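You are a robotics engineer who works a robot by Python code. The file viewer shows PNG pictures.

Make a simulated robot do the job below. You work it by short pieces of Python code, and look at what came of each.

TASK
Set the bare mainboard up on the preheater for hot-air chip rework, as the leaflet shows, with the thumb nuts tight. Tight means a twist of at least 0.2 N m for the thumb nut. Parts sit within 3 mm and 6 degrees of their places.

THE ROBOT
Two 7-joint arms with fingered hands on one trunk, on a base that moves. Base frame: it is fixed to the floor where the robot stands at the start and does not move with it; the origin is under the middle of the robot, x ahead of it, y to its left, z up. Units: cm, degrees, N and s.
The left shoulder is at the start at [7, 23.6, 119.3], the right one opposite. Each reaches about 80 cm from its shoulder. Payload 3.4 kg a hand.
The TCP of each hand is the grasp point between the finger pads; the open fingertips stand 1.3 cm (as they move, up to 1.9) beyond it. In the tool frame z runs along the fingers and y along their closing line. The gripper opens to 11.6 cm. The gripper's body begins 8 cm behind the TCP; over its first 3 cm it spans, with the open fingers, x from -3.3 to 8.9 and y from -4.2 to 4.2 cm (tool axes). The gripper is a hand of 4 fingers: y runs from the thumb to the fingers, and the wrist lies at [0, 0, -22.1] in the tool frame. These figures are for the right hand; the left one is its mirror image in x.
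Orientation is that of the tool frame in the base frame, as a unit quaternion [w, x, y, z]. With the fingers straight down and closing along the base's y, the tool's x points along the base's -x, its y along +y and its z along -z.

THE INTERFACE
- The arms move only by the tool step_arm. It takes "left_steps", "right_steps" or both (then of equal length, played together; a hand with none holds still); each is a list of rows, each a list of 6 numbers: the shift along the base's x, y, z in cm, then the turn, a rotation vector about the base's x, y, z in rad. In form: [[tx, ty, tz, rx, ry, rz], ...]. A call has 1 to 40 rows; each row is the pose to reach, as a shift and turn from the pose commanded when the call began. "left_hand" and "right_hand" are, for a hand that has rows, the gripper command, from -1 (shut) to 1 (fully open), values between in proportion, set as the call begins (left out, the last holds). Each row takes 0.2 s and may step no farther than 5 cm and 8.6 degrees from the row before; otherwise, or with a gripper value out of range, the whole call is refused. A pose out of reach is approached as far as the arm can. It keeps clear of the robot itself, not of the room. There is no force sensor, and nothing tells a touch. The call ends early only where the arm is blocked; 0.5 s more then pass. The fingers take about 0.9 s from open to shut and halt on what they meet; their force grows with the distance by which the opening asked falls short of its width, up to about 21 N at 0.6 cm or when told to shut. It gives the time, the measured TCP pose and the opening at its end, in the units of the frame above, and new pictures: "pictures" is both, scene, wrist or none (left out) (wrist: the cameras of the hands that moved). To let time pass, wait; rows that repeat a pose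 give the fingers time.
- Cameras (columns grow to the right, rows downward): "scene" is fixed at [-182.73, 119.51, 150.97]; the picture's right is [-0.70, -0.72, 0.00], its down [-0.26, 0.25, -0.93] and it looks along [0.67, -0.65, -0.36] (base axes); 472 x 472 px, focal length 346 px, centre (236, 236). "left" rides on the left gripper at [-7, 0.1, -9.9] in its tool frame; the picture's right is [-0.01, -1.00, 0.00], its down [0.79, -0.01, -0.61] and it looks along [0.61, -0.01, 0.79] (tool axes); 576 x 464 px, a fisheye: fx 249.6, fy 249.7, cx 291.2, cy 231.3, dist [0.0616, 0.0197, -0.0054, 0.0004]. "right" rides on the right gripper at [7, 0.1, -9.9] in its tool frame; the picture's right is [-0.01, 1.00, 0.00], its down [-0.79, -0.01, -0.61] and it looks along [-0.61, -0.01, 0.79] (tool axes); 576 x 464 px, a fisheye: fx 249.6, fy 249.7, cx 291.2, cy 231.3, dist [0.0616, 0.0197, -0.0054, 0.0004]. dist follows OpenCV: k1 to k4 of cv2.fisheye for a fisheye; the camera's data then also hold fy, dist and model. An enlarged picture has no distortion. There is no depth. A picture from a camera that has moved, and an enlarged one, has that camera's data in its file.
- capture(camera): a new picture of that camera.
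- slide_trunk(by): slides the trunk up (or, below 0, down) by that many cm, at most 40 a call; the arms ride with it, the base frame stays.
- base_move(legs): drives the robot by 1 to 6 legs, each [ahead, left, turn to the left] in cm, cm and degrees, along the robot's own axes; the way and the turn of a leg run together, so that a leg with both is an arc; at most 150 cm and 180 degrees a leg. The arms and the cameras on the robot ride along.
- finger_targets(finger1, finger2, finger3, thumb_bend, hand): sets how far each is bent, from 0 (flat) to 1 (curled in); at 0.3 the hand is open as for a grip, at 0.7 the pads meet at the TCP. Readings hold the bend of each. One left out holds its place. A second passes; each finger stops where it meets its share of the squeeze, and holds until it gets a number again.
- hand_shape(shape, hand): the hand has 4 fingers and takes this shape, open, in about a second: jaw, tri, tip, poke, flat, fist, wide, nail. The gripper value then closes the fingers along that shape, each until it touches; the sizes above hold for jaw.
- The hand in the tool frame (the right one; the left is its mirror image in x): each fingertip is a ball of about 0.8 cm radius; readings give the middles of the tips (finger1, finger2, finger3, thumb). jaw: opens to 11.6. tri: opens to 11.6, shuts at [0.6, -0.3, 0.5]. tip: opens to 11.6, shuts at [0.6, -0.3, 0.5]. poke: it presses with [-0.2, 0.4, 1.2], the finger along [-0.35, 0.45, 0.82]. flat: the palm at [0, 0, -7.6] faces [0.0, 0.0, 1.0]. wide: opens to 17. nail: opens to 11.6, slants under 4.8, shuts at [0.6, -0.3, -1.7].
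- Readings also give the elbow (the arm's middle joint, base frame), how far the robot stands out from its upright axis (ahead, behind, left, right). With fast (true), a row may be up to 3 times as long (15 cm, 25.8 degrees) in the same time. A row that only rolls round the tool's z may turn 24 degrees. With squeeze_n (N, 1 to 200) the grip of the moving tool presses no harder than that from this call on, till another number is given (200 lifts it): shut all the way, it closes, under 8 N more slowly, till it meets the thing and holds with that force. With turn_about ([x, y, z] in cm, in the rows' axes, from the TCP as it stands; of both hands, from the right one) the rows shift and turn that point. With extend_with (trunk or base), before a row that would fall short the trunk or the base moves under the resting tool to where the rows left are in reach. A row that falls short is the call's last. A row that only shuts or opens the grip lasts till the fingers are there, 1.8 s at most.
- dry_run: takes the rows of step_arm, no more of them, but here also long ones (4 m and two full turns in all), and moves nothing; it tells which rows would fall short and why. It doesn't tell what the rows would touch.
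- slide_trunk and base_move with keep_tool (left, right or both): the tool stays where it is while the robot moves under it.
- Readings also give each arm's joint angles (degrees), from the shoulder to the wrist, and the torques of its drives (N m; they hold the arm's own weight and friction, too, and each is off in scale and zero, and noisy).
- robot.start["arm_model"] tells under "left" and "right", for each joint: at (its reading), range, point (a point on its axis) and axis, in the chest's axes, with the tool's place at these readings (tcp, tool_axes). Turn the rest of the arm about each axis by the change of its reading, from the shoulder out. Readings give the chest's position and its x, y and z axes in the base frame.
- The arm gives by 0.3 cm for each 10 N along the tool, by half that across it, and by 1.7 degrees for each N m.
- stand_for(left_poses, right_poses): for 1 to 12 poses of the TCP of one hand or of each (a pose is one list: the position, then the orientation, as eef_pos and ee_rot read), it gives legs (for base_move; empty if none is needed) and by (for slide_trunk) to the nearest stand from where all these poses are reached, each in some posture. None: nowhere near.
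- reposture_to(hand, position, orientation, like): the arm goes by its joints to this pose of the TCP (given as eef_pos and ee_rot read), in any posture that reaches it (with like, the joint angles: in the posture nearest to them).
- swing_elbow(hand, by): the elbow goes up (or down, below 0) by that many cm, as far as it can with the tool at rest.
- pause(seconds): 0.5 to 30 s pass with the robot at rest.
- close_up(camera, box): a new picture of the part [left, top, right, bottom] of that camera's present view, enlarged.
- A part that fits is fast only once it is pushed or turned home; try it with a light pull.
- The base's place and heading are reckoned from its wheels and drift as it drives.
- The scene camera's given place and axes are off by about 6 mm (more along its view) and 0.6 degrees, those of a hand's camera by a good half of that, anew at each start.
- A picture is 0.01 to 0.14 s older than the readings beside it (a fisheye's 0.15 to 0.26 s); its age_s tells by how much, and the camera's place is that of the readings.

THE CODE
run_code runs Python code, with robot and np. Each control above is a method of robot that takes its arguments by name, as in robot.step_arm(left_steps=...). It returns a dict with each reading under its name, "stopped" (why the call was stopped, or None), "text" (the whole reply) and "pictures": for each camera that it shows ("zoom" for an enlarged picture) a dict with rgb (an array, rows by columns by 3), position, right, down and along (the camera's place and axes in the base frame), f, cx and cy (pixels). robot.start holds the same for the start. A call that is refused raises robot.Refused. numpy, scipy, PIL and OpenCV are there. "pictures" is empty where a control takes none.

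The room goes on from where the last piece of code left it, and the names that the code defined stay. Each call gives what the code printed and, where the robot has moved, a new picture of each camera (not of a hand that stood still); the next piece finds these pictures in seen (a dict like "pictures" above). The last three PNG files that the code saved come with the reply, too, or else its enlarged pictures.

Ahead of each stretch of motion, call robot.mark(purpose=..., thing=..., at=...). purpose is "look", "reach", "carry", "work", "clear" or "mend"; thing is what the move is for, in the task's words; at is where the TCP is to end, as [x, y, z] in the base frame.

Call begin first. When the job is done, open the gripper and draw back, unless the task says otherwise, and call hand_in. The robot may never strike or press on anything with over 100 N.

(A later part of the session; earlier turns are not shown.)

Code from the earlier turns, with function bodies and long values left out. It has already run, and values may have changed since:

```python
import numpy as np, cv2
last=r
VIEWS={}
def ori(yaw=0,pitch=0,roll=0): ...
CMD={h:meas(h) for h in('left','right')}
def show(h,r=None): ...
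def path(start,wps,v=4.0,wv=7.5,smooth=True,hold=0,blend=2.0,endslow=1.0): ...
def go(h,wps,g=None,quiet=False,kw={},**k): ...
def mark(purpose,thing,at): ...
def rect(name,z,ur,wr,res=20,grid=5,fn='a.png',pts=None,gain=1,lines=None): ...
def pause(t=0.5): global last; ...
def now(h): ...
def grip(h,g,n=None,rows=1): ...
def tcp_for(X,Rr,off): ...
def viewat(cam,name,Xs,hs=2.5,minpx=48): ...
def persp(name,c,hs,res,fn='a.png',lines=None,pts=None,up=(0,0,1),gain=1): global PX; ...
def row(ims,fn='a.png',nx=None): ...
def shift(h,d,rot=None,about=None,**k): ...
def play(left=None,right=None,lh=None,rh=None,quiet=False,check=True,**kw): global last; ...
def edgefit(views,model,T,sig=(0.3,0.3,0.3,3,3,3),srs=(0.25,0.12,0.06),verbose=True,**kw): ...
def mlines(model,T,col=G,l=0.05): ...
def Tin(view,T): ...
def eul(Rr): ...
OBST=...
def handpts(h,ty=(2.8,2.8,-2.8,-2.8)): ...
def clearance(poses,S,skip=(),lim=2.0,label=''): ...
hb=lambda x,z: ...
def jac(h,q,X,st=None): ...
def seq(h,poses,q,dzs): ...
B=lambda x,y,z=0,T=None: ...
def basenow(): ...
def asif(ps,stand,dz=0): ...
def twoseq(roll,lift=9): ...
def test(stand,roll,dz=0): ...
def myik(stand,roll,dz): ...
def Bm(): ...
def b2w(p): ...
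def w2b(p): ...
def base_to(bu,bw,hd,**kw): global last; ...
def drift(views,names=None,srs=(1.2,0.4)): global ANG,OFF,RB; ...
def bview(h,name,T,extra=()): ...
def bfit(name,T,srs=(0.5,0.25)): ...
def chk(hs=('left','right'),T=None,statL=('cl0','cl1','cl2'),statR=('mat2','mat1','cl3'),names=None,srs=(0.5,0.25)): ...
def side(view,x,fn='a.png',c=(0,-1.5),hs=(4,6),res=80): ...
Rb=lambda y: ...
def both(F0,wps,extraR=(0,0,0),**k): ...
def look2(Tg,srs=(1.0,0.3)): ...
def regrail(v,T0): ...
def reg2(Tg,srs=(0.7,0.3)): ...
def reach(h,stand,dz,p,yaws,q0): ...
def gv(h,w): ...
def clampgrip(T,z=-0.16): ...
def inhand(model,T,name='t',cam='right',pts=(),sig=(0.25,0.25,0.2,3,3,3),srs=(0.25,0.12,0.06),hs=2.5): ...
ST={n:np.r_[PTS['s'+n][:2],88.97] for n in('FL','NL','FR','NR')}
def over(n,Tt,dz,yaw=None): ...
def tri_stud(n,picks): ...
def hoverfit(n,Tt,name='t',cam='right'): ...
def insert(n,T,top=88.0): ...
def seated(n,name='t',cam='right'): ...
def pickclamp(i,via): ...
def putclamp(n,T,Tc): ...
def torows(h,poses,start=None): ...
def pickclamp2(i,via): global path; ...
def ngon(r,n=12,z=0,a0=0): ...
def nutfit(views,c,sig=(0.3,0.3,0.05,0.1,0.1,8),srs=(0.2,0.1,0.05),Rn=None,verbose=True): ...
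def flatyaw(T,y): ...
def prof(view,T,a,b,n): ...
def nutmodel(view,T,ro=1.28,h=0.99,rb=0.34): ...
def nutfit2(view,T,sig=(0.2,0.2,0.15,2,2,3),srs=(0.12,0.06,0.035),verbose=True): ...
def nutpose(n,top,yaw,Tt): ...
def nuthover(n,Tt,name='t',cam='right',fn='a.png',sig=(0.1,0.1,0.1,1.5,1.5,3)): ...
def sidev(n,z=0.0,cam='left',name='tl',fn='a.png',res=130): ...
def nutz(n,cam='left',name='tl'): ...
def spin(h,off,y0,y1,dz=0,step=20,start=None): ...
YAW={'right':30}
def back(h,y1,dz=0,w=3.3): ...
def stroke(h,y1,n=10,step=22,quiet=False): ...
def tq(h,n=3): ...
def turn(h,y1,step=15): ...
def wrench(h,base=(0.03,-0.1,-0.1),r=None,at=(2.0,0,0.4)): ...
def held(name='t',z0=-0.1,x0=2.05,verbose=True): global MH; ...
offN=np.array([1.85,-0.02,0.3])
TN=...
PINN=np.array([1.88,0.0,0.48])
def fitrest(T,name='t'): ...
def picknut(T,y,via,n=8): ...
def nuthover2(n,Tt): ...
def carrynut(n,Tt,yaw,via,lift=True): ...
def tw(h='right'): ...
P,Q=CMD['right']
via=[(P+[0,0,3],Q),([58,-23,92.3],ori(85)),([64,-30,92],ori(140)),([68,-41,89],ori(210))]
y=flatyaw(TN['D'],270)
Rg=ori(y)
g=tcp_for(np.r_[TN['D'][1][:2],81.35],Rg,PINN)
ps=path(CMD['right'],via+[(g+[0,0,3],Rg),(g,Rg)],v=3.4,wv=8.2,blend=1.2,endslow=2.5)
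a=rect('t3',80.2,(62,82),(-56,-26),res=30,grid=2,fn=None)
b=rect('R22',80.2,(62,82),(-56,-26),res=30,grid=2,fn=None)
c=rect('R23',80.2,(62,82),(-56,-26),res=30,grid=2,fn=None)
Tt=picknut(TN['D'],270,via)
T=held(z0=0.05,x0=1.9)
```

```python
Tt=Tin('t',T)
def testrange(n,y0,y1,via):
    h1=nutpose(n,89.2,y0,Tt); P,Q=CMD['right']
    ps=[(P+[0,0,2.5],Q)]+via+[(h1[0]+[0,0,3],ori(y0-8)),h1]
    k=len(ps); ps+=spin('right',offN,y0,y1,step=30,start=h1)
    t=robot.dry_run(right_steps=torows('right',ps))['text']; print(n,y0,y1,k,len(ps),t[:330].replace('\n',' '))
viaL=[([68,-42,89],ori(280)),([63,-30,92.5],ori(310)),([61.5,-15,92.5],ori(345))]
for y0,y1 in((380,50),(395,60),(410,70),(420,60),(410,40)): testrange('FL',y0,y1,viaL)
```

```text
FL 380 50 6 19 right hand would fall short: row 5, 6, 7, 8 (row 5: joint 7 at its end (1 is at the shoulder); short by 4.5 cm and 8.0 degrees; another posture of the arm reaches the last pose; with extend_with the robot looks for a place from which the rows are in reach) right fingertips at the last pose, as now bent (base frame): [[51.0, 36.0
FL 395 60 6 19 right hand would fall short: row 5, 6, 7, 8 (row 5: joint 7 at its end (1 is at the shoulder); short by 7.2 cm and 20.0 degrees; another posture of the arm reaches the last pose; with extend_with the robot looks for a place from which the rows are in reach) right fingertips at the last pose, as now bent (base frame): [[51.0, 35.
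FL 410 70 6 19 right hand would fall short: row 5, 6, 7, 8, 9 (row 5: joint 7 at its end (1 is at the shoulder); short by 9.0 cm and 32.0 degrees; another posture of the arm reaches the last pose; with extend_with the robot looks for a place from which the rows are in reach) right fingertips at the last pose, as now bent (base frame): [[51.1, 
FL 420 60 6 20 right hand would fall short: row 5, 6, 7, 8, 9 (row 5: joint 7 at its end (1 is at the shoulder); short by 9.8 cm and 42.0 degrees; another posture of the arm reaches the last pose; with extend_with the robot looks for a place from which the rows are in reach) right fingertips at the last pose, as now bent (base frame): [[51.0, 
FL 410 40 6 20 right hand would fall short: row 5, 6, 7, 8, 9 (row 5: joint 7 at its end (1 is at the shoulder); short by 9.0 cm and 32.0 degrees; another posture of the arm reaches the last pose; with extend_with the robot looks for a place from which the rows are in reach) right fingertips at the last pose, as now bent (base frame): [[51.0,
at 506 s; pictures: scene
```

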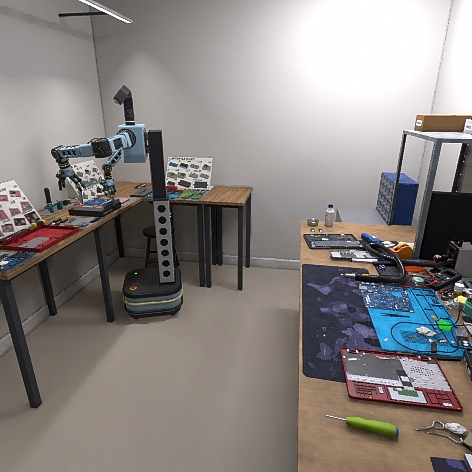

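```python
viaL=[([68,-42,89],ori(275)),([63,-30,92.5],ori(300)),([61.5,-15,92.5],ori(330))]
for n in('FL','NL'):
  for y0,y1 in((355,40),(360,30),(365,45),(370,20),(360,10)): testrange(n,y0,y1,viaL)
```

```text
FL 355 40 6 18 every row is in reach right fingertips at the last pose, as now bent (base frame): [[51.1, 36.3, 88.9], [53.2, 39.7, 88.8], [54.9, 39.2, 88.9], [54.8, 35.3, 88.8]]
FL 360 30 6 19 right hand would fall short: row 6 (row 6: joint 7 at its end (1 is at the shoulder); short by 1.3 cm and 3.0 degrees; another posture of the arm reaches the last pose; with extend_with the robot looks for a place from which the rows are in reach) right fingertips at the last pose, as now bent (base frame): [[51.2, 36.7, 88.9], 
FL 365 45 6 19 right hand would fall short: row 6, 7 (row 6: joint 7 at its end (1 is at the shoulder); short by 2.7 cm and 7.0 degrees; another posture of the arm reaches the last pose; with extend_with the robot looks for a place from which the rows are in reach) right fingertips at the last pose, as now bent (base frame): [[51.0, 36.2, 88.9
FL 370 20 6 20 right hand would fall short: row 5, 6, 7 (row 5: joint 7 at its end (1 is at the shoulder); short by 1.3 cm and 3.0 degrees; another posture of the arm reaches the last pose; with extend_with the robot looks for a place from which the rows are in reach) right fingertips at the last pose, as now bent (base frame): [[51.3, 37.0, 8
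FL 360 10 6 20 right hand would fall short: row 6 (row 6: joint 7 at its end (1 is at the shoulder); short by 1.3 cm and 3.0 degrees; another posture of the arm reaches the last pose; with extend_with the robot looks for a place from which the rows are in reach) right fingertips at the last pose, as now bent (base frame): [[51.6, 37.2, 88.9], 
NL 355 40 6 18 every row is in reach right fingertips at the last pose, as now bent (base frame): [[42.1, 29.9, 88.9], [44.2, 33.2, 88.8], [46.0, 32.8, 88.9], [45.9, 28.9, 88.8]]
NL 360 30 6 19 every row is in reach right fingertips at the last pose, as now bent (base frame): [[42.2, 30.2, 88.9], [44.9, 33.2, 88.8], [46.5, 32.4, 88.9], [45.8, 28.6, 88.8]]
NL 365 45 6 19 every row is in reach right fingertips at the last pose, as now bent (base frame): [[42.1, 29.7, 88.9], [43.9, 33.3, 88.8], [45.6, 33.0, 88.9], [45.9, 29.1, 88.8]]
NL 370 20 6 20 every row is in reach right fingertips at the last pose, as now bent (base frame): [[42.4, 30.5, 88.9], [45.5, 33.0, 88.8], [47.0, 32.0, 88.9], [45.6, 28.3, 88.8]]
NL 360 10 6 20 every row is in reach right fingertips at the last pose, as now bent (base frame): [[42.6, 30.8, 88.9], [46.1, 32.7, 88.8], [47.4, 31.4, 88.9], [45.4, 28.1, 88.8]]
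at 506 s; pictures: scene
```

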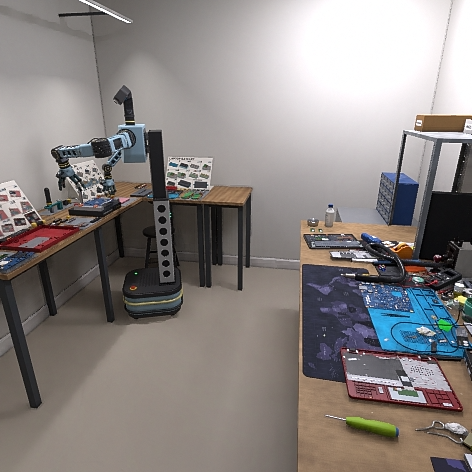

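```python
viaL=[([68,-42,89],ori(272)),([62.5,-29,92.5],ori(295)),([61.5,-13,92.5],ori(322))]
carrynut('FL',Tt,350,viaL)
T=nuthover2('FL',Tt)
```

```text
22
R clearances (cm,row): {'table': (1.03, 0), 'sFL': (1.21, 21)}
t=512.0 right: p=[65.77 -1.9  90.96] ypr=[-9.77 -0.34  0.08] dcmd=[-0.05 -0.23  0.14] drot=[0.13 0.32 0.23] w=1.24 q=[59.1, 5.6, -83.9, 74.5, -120.2, 84.2, -170.4] tq=[12.81, -1.58, 5.64, 2.6, 0.12, -0.1, -0.09] stop=None
edgefit dx [-0.05  0.12 -0.08  0.    0.01  0.11] +- [0.06 0.01 0.09 0.1  0.1  0.1 ] inl 43/53/200 rms 0.015
edgefit dx [ 0.    0.   -0.01 -0.09 -0.05  0.17] +- [0.02 0.01 0.03 0.78 0.79 1.28] inl 92/92/108 rms 0.003
nut top [ 0.09 -0.32  1.93] bottom [ 0.1  -0.34  0.43] [98.58  0.69  0.  ] in tool [1.96 0.1  0.15]
objfit 28/29 rms 0.016
by board: bottom rel. stud [ 0.19 -0.21  0.33] [ 0.78 -0.11 -0.09]
left line of sight [ 0.28 -0.76 -0.59]
at 513 s; pictures: scene, right, b.png, a.png
```

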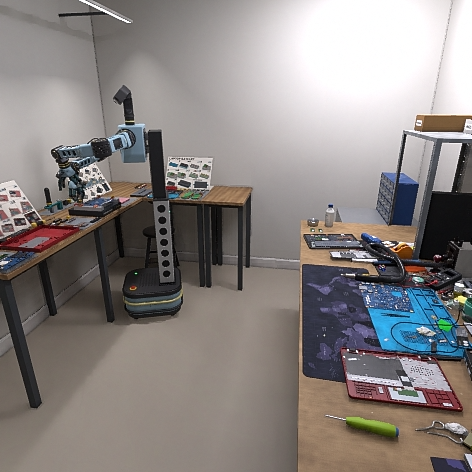

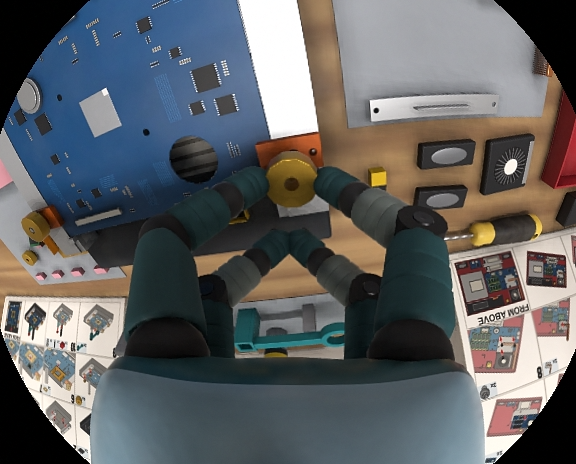

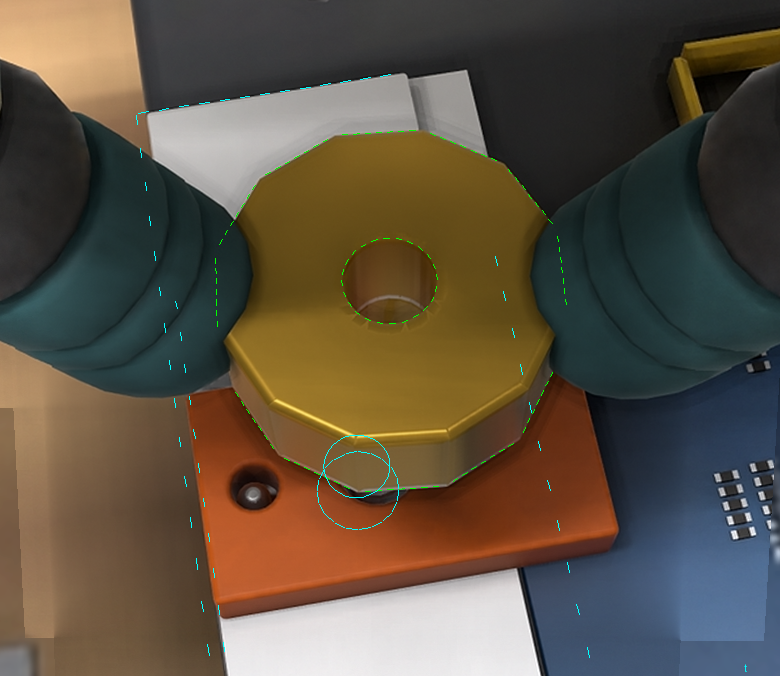

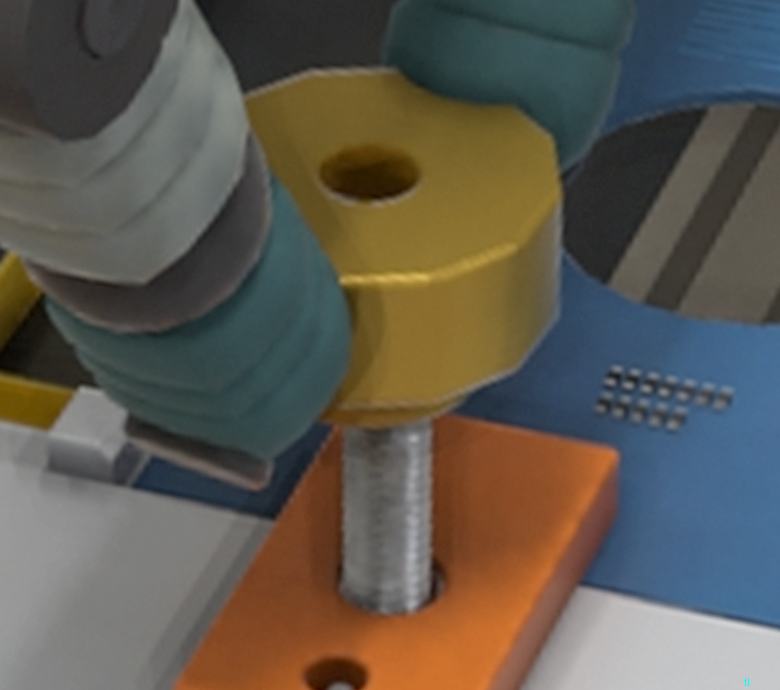

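```python
go('right',[shift('right',[-0.19,0.19,-0.05]),shift('right',[-0.19,0.19,-0.5])],v=0.3,blend=0.1); pause(0.5)
def look2(n,z0=0.1,x0=1.9,zs=0.5):
    T=held(z0=z0,x0=x0); print('rel stud',T[1]-ST[n])
    a=persp('t',T[1],(2.4,2.8),130,fn=None,lines=mlines(MH,T,l=0.02))
    b=sidev(n,zs,fn=None,res=150)
    row([a,b]); wrench('right'); print(now('right')[0],CMD['right'][0]); return T
T=look2('FL',0.15,1.95)
```

```text
t=513.8 right: p=[65.55 -1.83 90.48] ypr=[-9.77 -0.36 -0.04] dcmd=[-0.09 -0.36  0.16] drot=[0.03 0.36 0.23] w=1.24 q=[58.8, 5.1, -84.3, 73.8, -120.4, 83.7, -170.3] tq=[12.2, -1.97, 5.39, 2.04, 0.06, -0.17, -0.15] stop=None
nut in tool [1.96 0.09 0.15] phase in hand 18.7 abs phase 8.7 score 84
rel stud [-0.27 -0.    1.34]
hand on nut: Fx 0.4 Fy 0.2 N, twist 0.016 Nm
[65.58 -1.71 90.45] [65.64 -1.47 90.32]
at 514 s; pictures: scene, right, a.png
```

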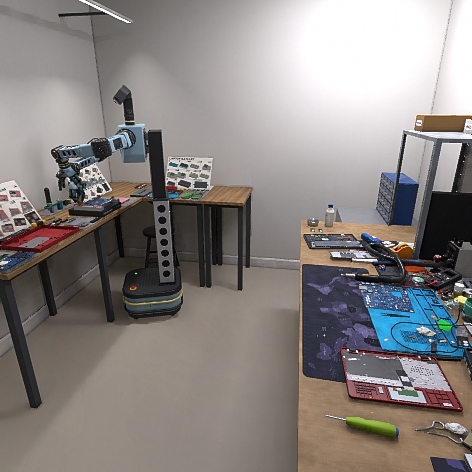

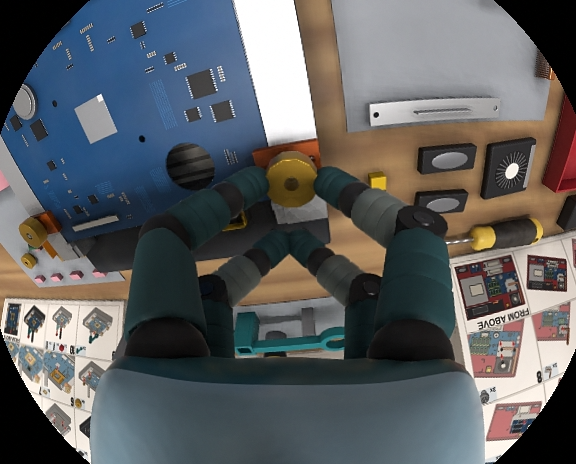

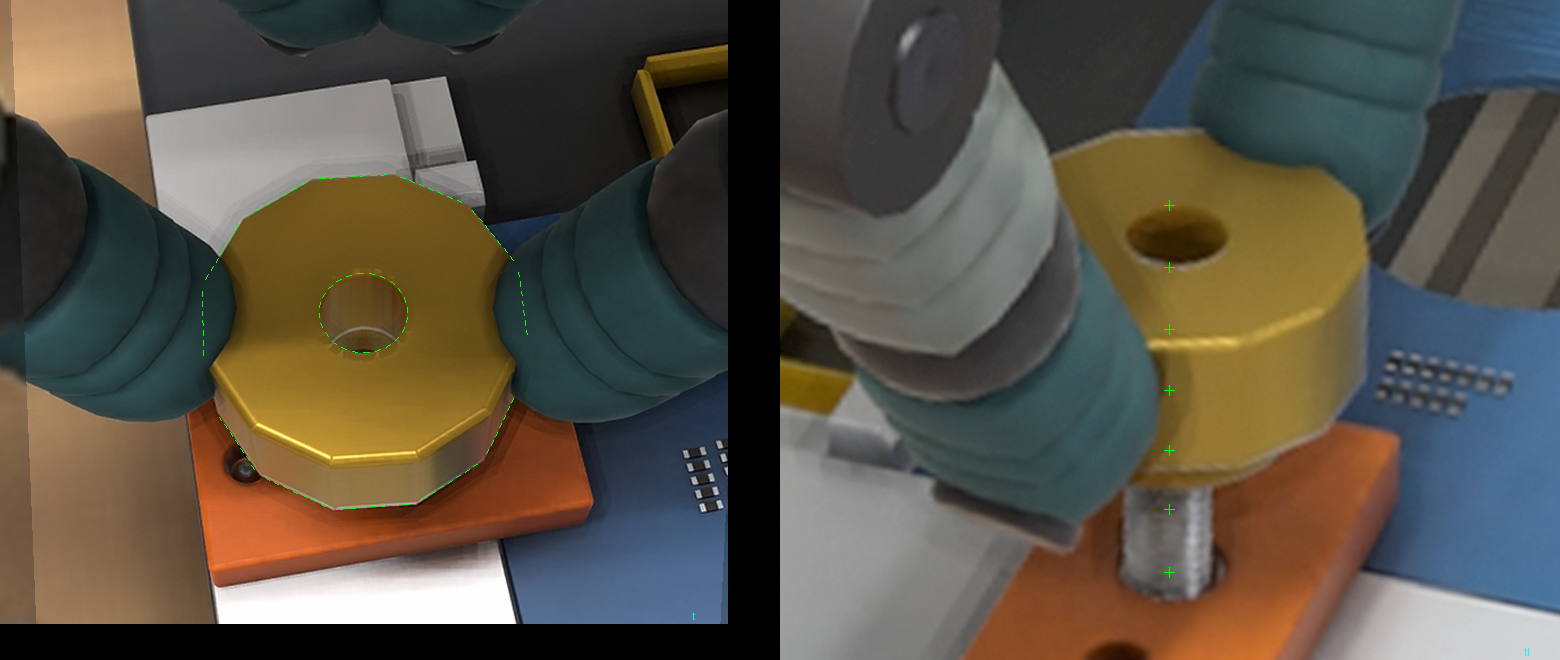

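```python
go('right',[shift('right',[0.04,0.0,-1.05])],v=0.35); pause(0.5)
T=look2('FL',0.1,1.95,0.0); print(CMD['right'][0]+CMD['right'][1].apply(offN))
for y1 in (0,5,10,15):
    ps=spin('right',offN,350,y1,step=22); t=robot.dry_run(right_steps=torows('right',ps))['text']; print(y1,t[:100])
clearance(spin('right',offN,350,5,step=10),handpts('right',(2.6,2.6,-2.6,-2.6)),skip=('sFL',),lim=3)
```

```text
t=515.8 right: p=[65.63 -1.71 89.61] ypr=[-9.77 -0.34  0.08] dcmd=[-0.05 -0.23  0.34] drot=[0.13 0.32 0.23] w=1.17 q=[58.2, 4.5, -84.9, 72.0, -120.7, 82.3, -171.0] tq=[11.62, -0.91, 4.56, 1.83, -0.04, 0.01, -0.1] stop=None
nut in tool [1.98 0.06 0.08] phase in hand 18.4 abs phase 8.5 score 76
rel stud [-0.18  0.07  0.49]
hand on nut: Fx -0.4 Fy -1.1 N, twist -0.039 Nm
[65.69 -1.61 89.53] [65.68 -1.47 89.27]
[63.85 -1.17 88.97]
0 every row is in reach
right fingertips at the last pose, as now bent (base frame): [[51.7, 37.4, 89.
5 every row is in reach
right fingertips at the last pose, as now bent (base frame): [[51.6, 37.3, 89.
10 every row is in reach
right fingertips at the last pose, as now bent (base frame): [[51.4, 37.1, 89.
15 every row is in reach
right fingertips at the last pose, as now bent (base frame): [[51.3, 37.0, 89.
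 clearances (cm,row): {'railL': (0.57, 33)}
at 516 s; pictures: scene, right, a.png
```

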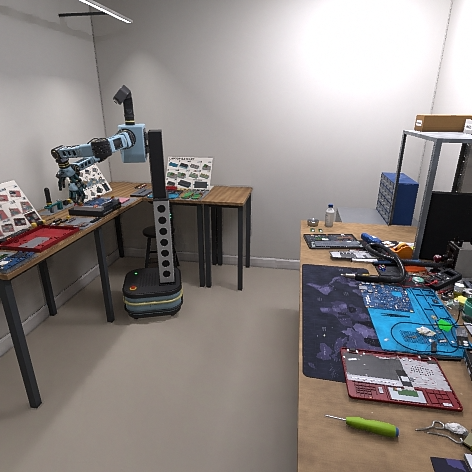

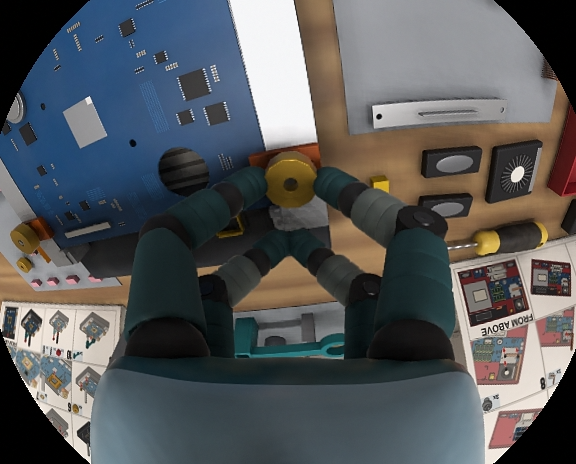

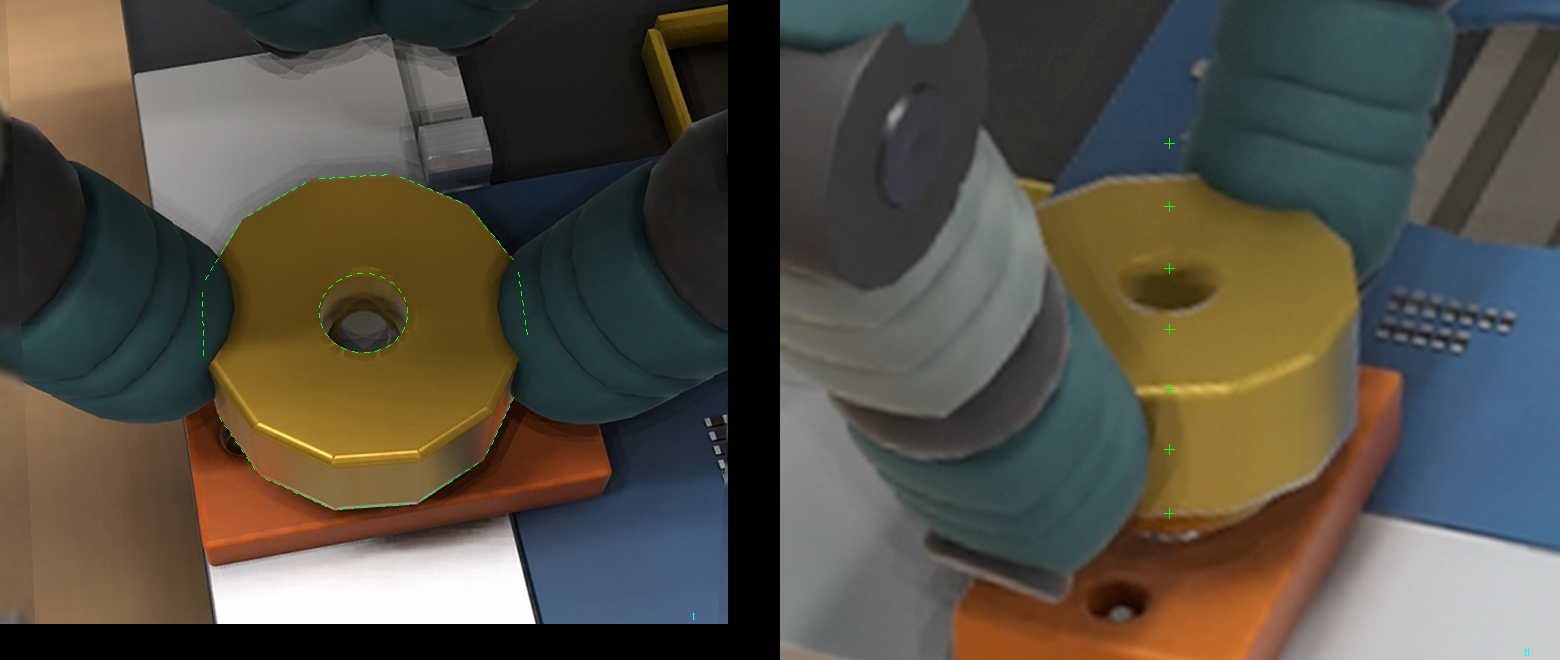

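```python
mark('work','thumb nut',CMD['right'][0])
ps=spin('right',offN,350,5,dz=-0.03,step=22); play(right=ps,fast=True); YAW['right']=5
T=held(z0=0.05,x0=1.9); print(T[1]-ST['FL']); wrench('right')
back('right',350,dz=-0.0); show('right'); T=look2('FL',-0.1,1.9,0.0)
```

```text
t=520.4 right: p=[65.62 -1.26 89.33] ypr=[ 5.07 -0.29 -0.14] dcmd=[-0.08 -0.27  0.09] drot=[-0.16  0.28  0.07] w=1.28 q=[40.5, -2.7, -59.5, 70.3, -146.9, 94.9, 162.0] tq=[10.57, -3.63, 3.25, 4.0, -0.02, 0.09, -0.09] stop=None
nut in tool [1.91 0.06 0.04] phase in hand 24.0 abs phase 28.9 score 80
[-0.14  0.03  0.29]
hand on nut: Fx 0.1 Fy -0.9 N, twist 0.027 Nm
t=525.1 right: p=[65.54 -1.73 89.25] ypr=[-9.65 -0.19 -0.31] dcmd=[-0.14 -0.25  0.01] drot=[-0.27  0.24  0.35] w=3.36 q=[72.2, 3.2, -104.1, 72.1, -103.0, 70.8, -166.0] tq=[13.33, -1.58, 5.57, -0.09, 0.1, -0.05, -0.19] stop=None
nut in tool [ 1.9   0.1  -0.01] phase in hand 9.4 abs phase 29.7 score 91
rel stud [-0.2   0.03  0.5 ]
hand on nut: Fx 0.4 Fy -0.3 N, twist -0.083 Nm
[65.59 -1.67 89.45] [65.68 -1.47 89.24]
at 525 s; pictures: scene, right, a.png
```

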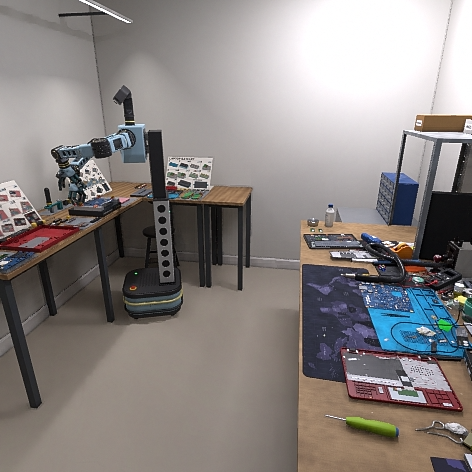

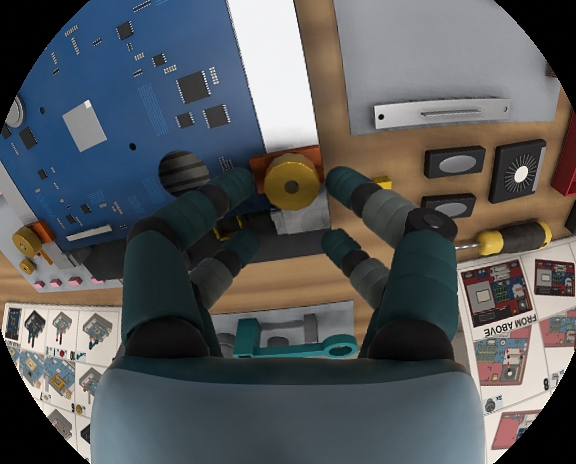

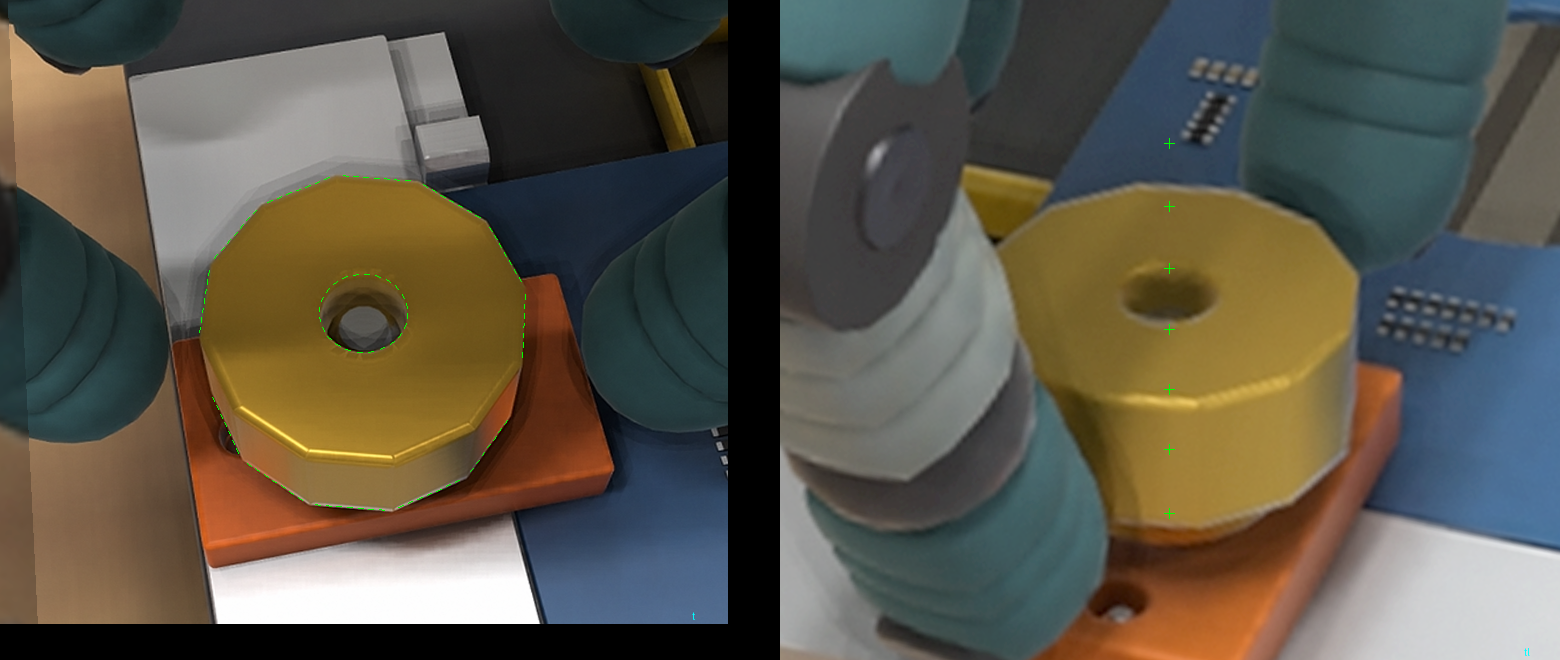

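```python
def phase(T): return eul(T[0])[0]%30
def turned(p0,p1,exp):
    d=(p0-p1)%30; return d+30*round((exp-d)/30)
tot=339; p0=phase(T)
for k in range(3):
    stroke('right',5); wrench('right')
    back('right',350,dz=-0.03 if k<2 else -0.05); T=held(z0=-0.1,x0=1.9); d=turned(p0,phase(T),335); p0=phase(T); tot+=d; print('turned',d,'total',tot)
T=look2('FL',-0.1,1.9,0.0)
```

```text
t=529.9 right: p=[65.64 -1.17 89.25] ypr=[ 5.07 -0.07  0.15] dcmd=[-0.05 -0.18  0.11] drot=[0.14 0.08 0.07] w=1.32 q=[41.4, -1.7, -61.6, 70.5, -145.0, 93.4, 162.9] tq=[11.06, -2.7, 3.75, 4.05, -0.2, 0.38, -0.09] stop=None
   tips [1.95, 1.82, 0.41] [1.8, -1.69, 0.41]
hand on nut: Fx -0.3 Fy -2.3 N, twist 0.057 Nm
nut in tool [ 1.98  0.09 -0.08] phase in hand 8.3 abs phase 28.6 score 89
turned 331.131272687608 total 670.131272687608
t=539.6 right: p=[65.76 -1.15 89.1 ] ypr=[ 5.07  0.11 -0.04] dcmd=[ 0.07 -0.16  0.08] drot=[-0.03 -0.11  0.07] w=1.3 q=[42.3, -1.4, -62.7, 70.2, -143.9, 93.0, 163.6] tq=[11.7, -4.16, 3.39, 4.29, 0.02, -0.2, -0.1] stop=None
   tips [1.91, 1.88, 0.38] [1.8, -1.62, 0.34]
hand on nut: Fx -0.2 Fy 0.4 N, twist -0.008 Nm
nut in tool [ 2.02  0.12 -0.09] phase in hand 28.0 abs phase 18.3 score 87
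turned 340.3057775668213 total 1010.4370502544293
t=549.5 right: p=[65.69 -1.25 88.97] ypr=[ 5.07 -0.36  0.01] dcmd=[ 0.   -0.26  0.08] drot=[-0.02  0.36  0.07] w=1.22 q=[42.6, -1.3, -63.3, 69.6, -143.0, 92.4, 163.7] tq=[11.21, -2.59, 2.89, 3.01, -0.05, 0.42, -0.14] stop=None
   tips [2.01, 1.8, 0.33] [1.87, -1.69, 0.43]
hand on nut: Fx 0.3 Fy -2.3 N, twist 0.006 Nm
nut in tool [ 2.02  0.08 -0.22] phase in hand 22.5 abs phase 12.6 score 92
turned 335.67571046905874 total 1346.112760723488
nut in tool [ 2.02  0.08 -0.22] phase in hand 22.5 abs phase 12.6 score 92
rel stud [-0.17  0.03  0.13]
hand on nut: Fx 0.1 Fy 0.2 N, twist -0.014 Nm
[65.74 -1.68 88.88] [65.68 -1.47 88.84]
at 554 s; pictures: scene, right, a.png
```

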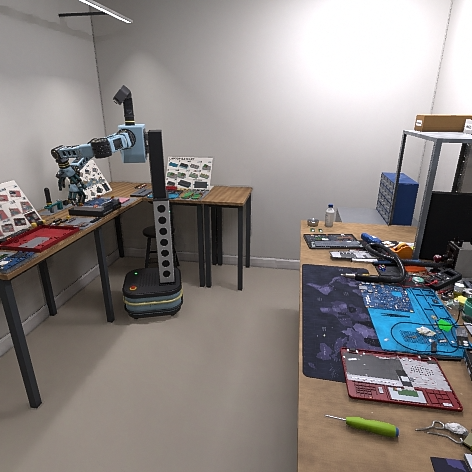

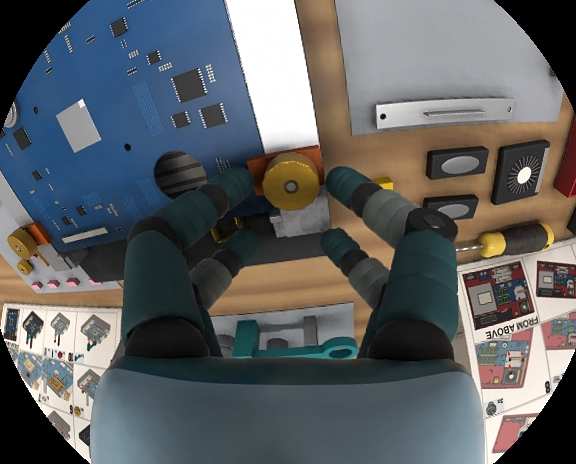

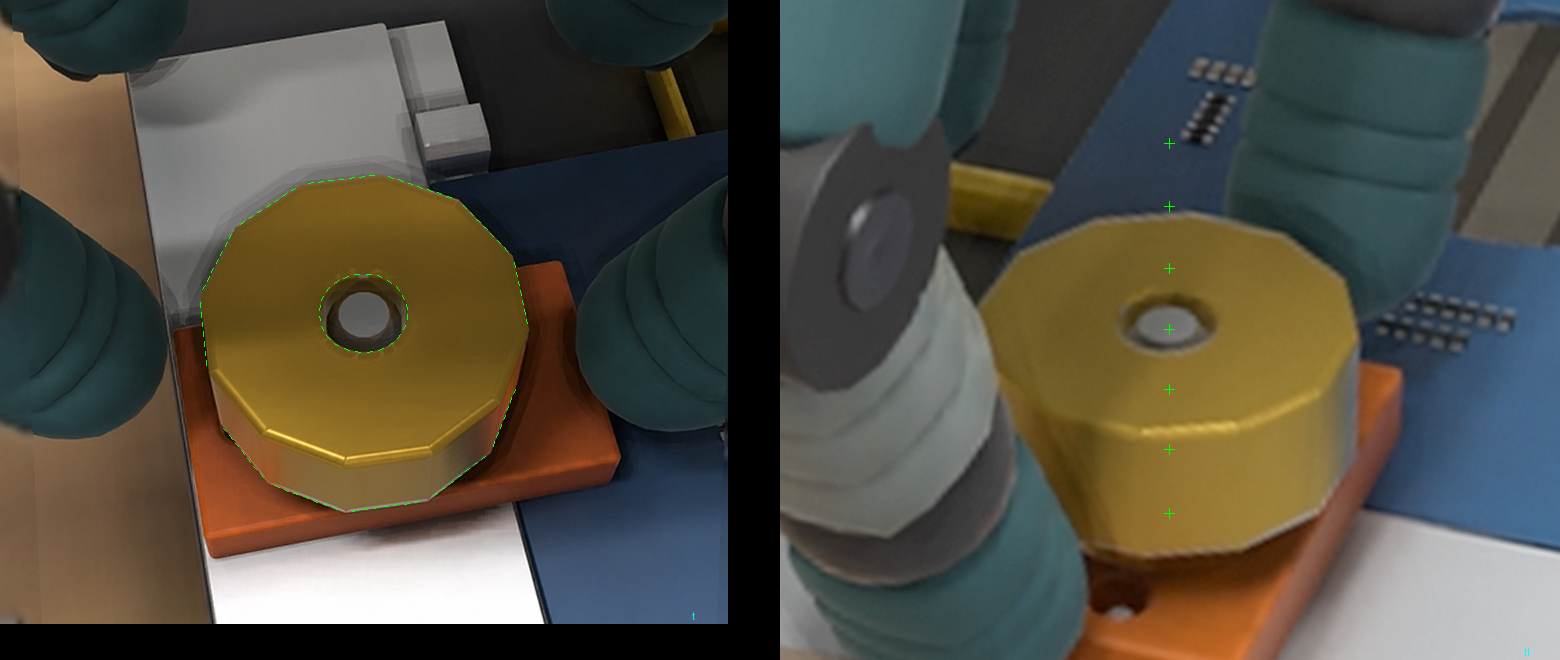

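```python
def laststroke(T,y1,h='right'):
    global offN
    Q=CMD[h][1]; e=Tin('t',T)[1]-[1.89,0.02,-0.1]; print('centre by',e)
    p=(CMD[h][0]+Q.apply(e),Q); offN=np.array([1.89,0,0.3])
    ps=[p,p]+spin(h,offN,YAW[h],y1,dz=-0.05*(YAW[h]-y1)/360,step=22,start=p)
    play(**{h:ps,h[0]+'h':-1},fast=True,squeeze_n=200); YAW[h]=y1
    print('   tips',last[h+'_fingertips'][0],last[h+'_fingertips'][3])
laststroke(T,120); tw(); T=look2('FL',-0.1,1.9,0.0); d=turned(p0,phase(T),222); p0=phase(T); tot+=d; print('turned',d,'total',tot)
```

```text
centre by [ 0.13  0.06 -0.12]
t=557.7 right: p=[62.85  0.38 88.98] ypr=[119.98  -0.18   0.31] dcmd=[ 0.1  -0.19  0.05] drot=[-0.32  0.18 -0.02] w=1.2 q=[54.2, -0.8, -82.3, 69.7, -126.2, 84.7, 60.8] tq=[10.88, -5.45, 5.11, 4.09, 0.74, -0.19, -0.06] stop=None
   tips [1.91, 1.69, 0.46] [1.93, -1.64, 0.33]
hand on nut: Fx -1.9 Fy 2.6 N, twist -0.011 Nm
nut in tool [ 1.94  0.06 -0.18] phase in hand 11.8 abs phase 11.7 score 81
rel stud [-0.09  0.06  0.11]
hand on nut: Fx -1.9 Fy 2.6 N, twist -0.011 Nm
[62.93  0.49 88.9 ] [62.75  0.57 88.93]
turned 210.93891191226697 total 1557.051672635755
at 558 s; pictures: scene, right, a.png
```

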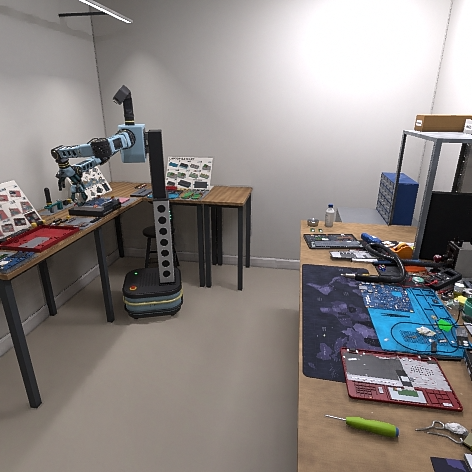

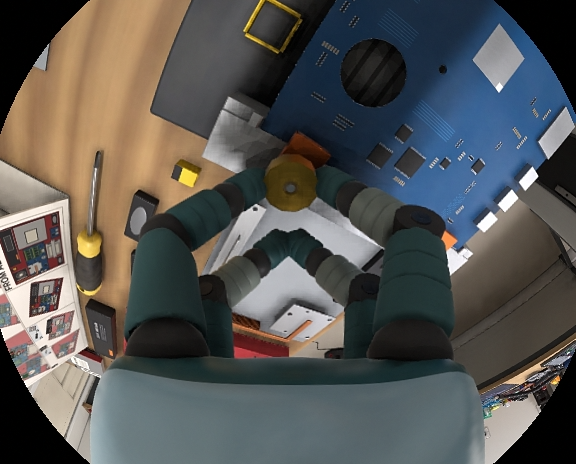

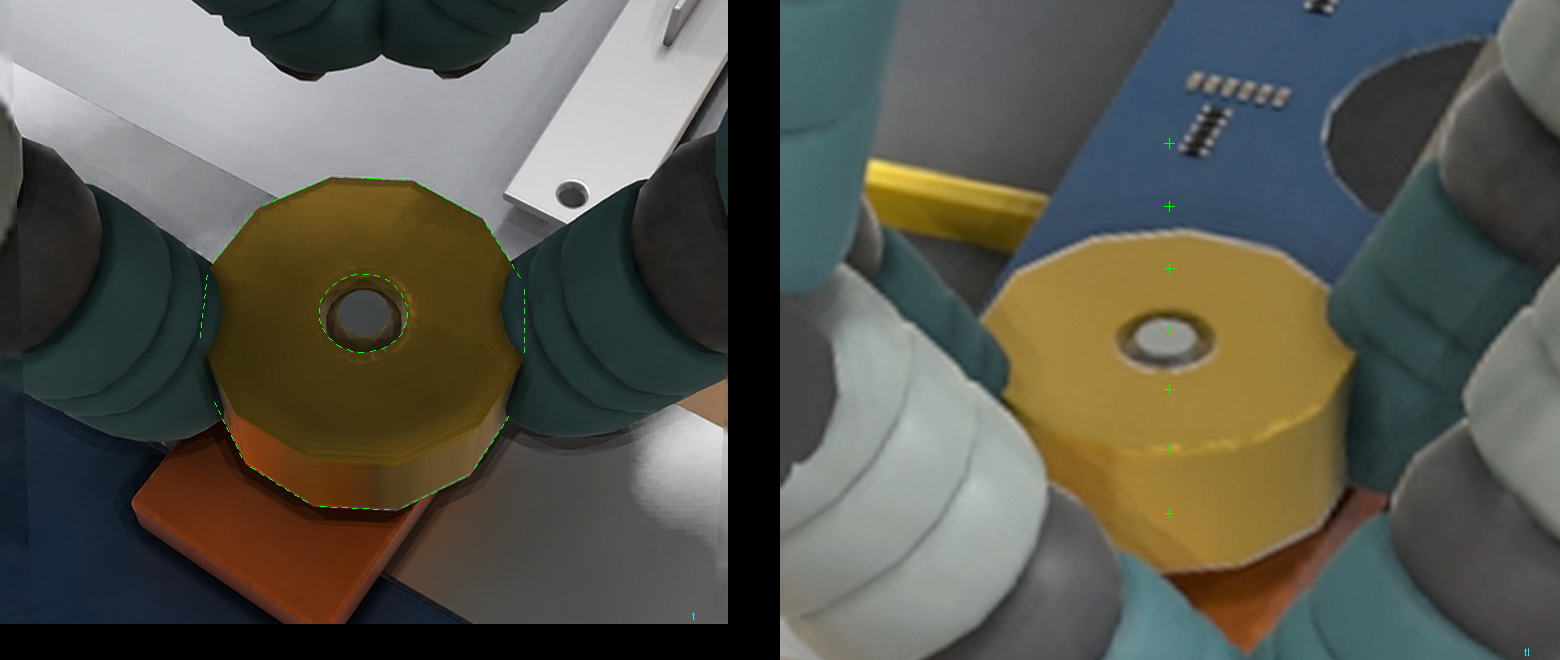

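```python
def tstep(y1):
    global tot,p0
    y0=YAW['right']; turn('right',y1); s=tw(); T=held(z0=-0.15,x0=1.9); d=turned(p0,phase(T),y0-y1-3); p0=phase(T); tot+=d; print('turned %.1f total %.1f'%(d,tot)); return s,T
s,T=tstep(80)
if s<0.2: s,T=tstep(55)
persp('t',T[1],(2.4,2.8),130,fn='a.png',lines=mlines(MH,T,l=0.02))
```

```text
t=559.1 right: p=[64.08  0.47 88.93] ypr=[80.2  -0.22  0.13] dcmd=[ 0.05 -0.33  0.  ] drot=[-0.19  0.17  0.2 ] w=1.23 q=[51.4, -2.0, -76.8, 66.9, -130.8, 86.5, 96.4] tq=[11.1, -4.6, 4.96, 4.34, 0.69, -0.14, 0.02] stop=None
   tips [1.91, 1.69, 0.46] [1.81, -1.65, 0.32]
hand on nut: Fx 0.1 Fy 2.9 N, twist 0.062 Nm
nut in tool [ 1.93  0.01 -0.19] phase in hand 12.8 abs phase 2.9 score 79
turned 38.7 total 1595.8
t=560.5 right: p=[64.84  0.22 88.84] ypr=[55.2  -0.08 -0.08] dcmd=[ 0.06 -0.26 -0.08] drot=[-0.11 -0.02  0.2 ] w=1.23 q=[49.4, -1.9, -73.3, 66.6, -134.0, 87.8, 119.1] tq=[12.14, -4.57, 4.14, 3.59, 0.43, -0.13, -0.03] stop=None
   tips [1.91, 1.69, 0.46] [1.78, -1.58, 0.34]
hand on nut: Fx 0.7 Fy 1.6 N, twist 0.038 Nm
nut in tool [ 1.9   0.03 -0.21] phase in hand 12.8 abs phase 7.9 score 83
turned 25.0 total 1620.8
at 561 s; pictures: scene, right, a.png
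```

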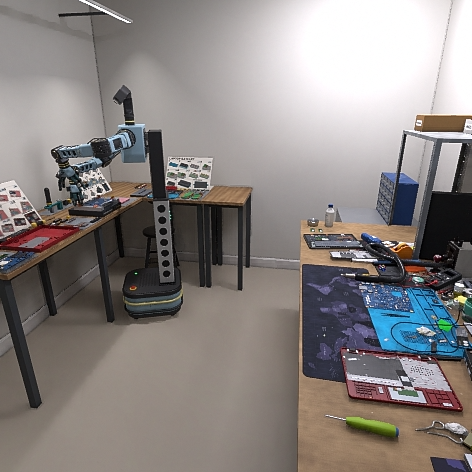

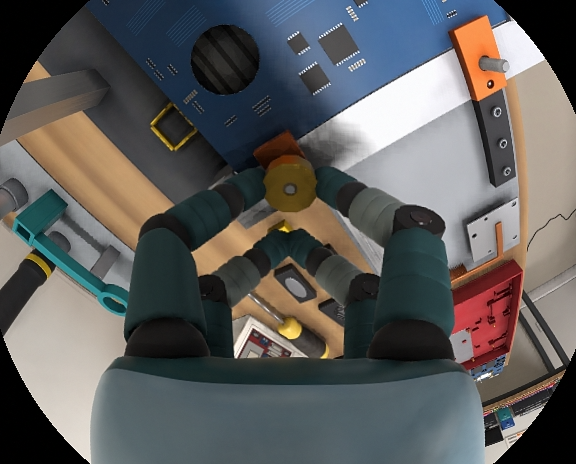

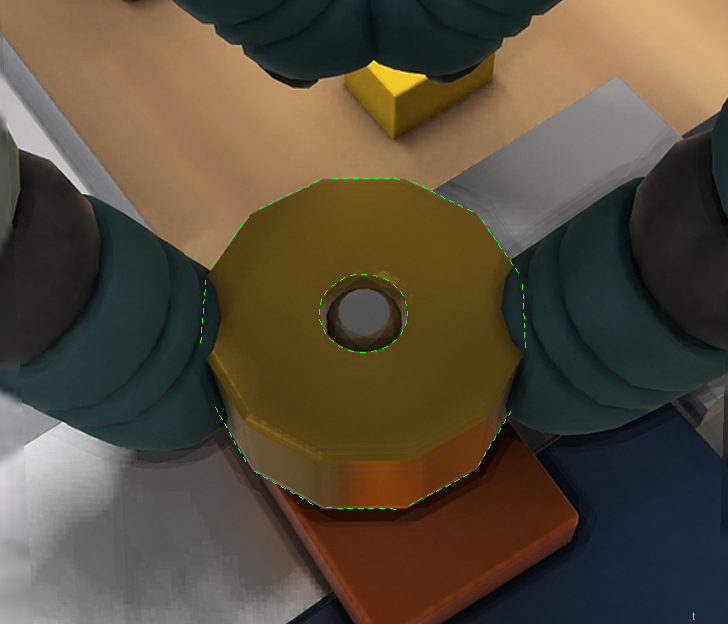

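```python
s,T=tstep(22)
if s<0.26: s,T=tstep(0)
persp('t',T[1],(2.4,2.8),130,fn='a.png',lines=mlines(MH,T,l=0.02))
```

```text
t=561.9 right: p=[65.41 -0.58 88.89] ypr=[22.52  0.1  -0.06] dcmd=[-0.04 -0.22 -0.03] drot=[-0.01 -0.11  0.52] w=1.23 q=[45.2, -1.5, -67.0, 68.5, -140.0, 90.8, 148.5] tq=[12.27, -4.8, 3.97, 4.15, 0.32, -0.36, 0.07] stop=None
   tips [1.91, 1.69, 0.46] [1.77, -1.66, 0.41]
hand on nut: Fx 0.5 Fy 1.7 N, twist 0.137 Nm
nut in tool [ 1.88  0.03 -0.18] phase in hand 17.6 abs phase 9.9 score 87
turned 27.9 total 1648.8
t=563.2 right: p=[65.62 -1.41 88.91] ypr=[ 0.47 -0.14 -0.07] dcmd=[ 0.03 -0.34 -0.  ] drot=[-0.07  0.14  0.47] w=1.24 q=[42.4, -1.2, -63.3, 70.1, -143.4, 92.7, 168.5] tq=[11.81, -5.16, 4.31, 4.57, 0.36, -0.25, 0.19] stop=None
   tips [1.91, 1.69, 0.46] [1.77, -1.66, 0.41]
hand on nut: Fx 1.4 Fy 1.0 N, twist 0.271 Nm
nut in tool [ 1.86  0.02 -0.15] phase in hand 19.7 abs phase 20.1 score 80
turned 19.9 total 1668.6
at 563 s; pictures: scene, right, a.png
```

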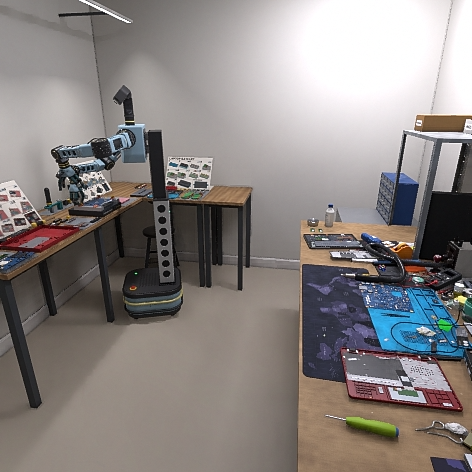

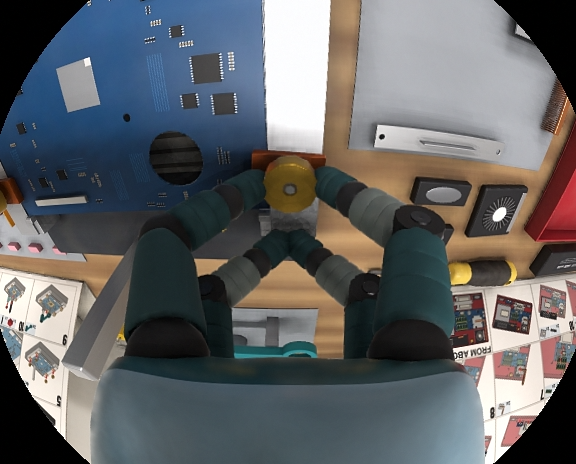

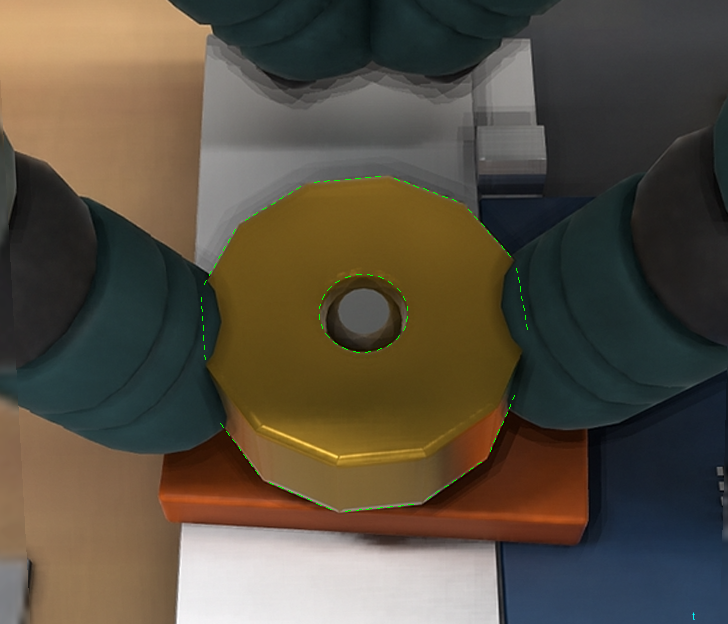

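```python
ok=None
for y1 in (-14,-12,-10,-8,-6,-4):
    ps=spin('right',offN,0,y1,step=5); t=robot.dry_run(right_steps=torows('right',ps))['text']; print(y1,t[:100])
    if 'every row' in t: ok=y1; break
print([ (j['range']) for j in robot.start['arm_model']['right']['joints']] if 'joints' in robot.start['arm_model']['right'] else robot.start['arm_model']['right'])
if ok is not None:
    s,T=tstep(ok); persp('t',T[1],(2.4,2.8),130,fn='a.png',lines=mlines(MH,T,l=0.02))
```

```text
-14 every row is in reach
right fingertips at the last pose, as now bent (base frame): [[52.0, 37.5, 88.
{'at': [77.3, 30.65, -60.51, 104.95, -95.41, 114.72, 160.26], 'range': [[-66.0, 170.0], [-23.0, 147.0], [-147.0, 147.0], [2.0, 144.0], [-164.0, 164.0], [-115.0, 115.0], [-172.0, 172.0]], 'point': [[6.69, -17.0, 0.02], [6.69, -23.69, 0.01], [13.58, -27.87, -1.53], [31.2, -35.48, -4.01], [36.89, -28.04, -0.17], [43.19, -10.4, 8.5], [43.21, -10.39, 3.0]], 'axis': [[0.0, -1.0, -0.0007], [-0.2173, 0.0006, -0.9761], [0.8397, -0.5096, -0.1873], [-0.0558, -0.4241, 0.9039], [0.3052, 0.8547, 0.4199], [-0.9412, 0.3379, -0.0038], [0.0042, 0.0005, -1.0]], 'slides': [False, False, False, False, False, False, False], 'tcp': [43.28, -10.39, -13.64], 'tool_axes': [[-1.0, 0.0002, -0.0042], [0.0002, 1.0, 0.0005], [0.0042, 0.0005, -1.0]]}
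t=564.4 right: p=[65.65 -1.8  88.94] ypr=[-13.16  -0.     0.  ] dcmd=[ 0.12 -0.27  0.03] drot=[0.   0.   0.84] w=1.28 q=[31.3, -7.3, -47.7, 72.1, -161.8, 98.4, 172.3] tq=[11.58, -5.84, 2.4, 5.4, 0.2, 0.06, 0.17] stop=None
   tips [1.91, 1.69, 0.46] [1.64, -1.68, 0.39]
hand on nut: Fx 1.0 Fy -0.6 N, twist 0.281 Nm
nut in tool [ 1.84  0.03 -0.14] phase in hand 21.6 abs phase 8.3 score 74
turned 11.8 total 1680.4
at 564 s; pictures: scene, right, a.png
```

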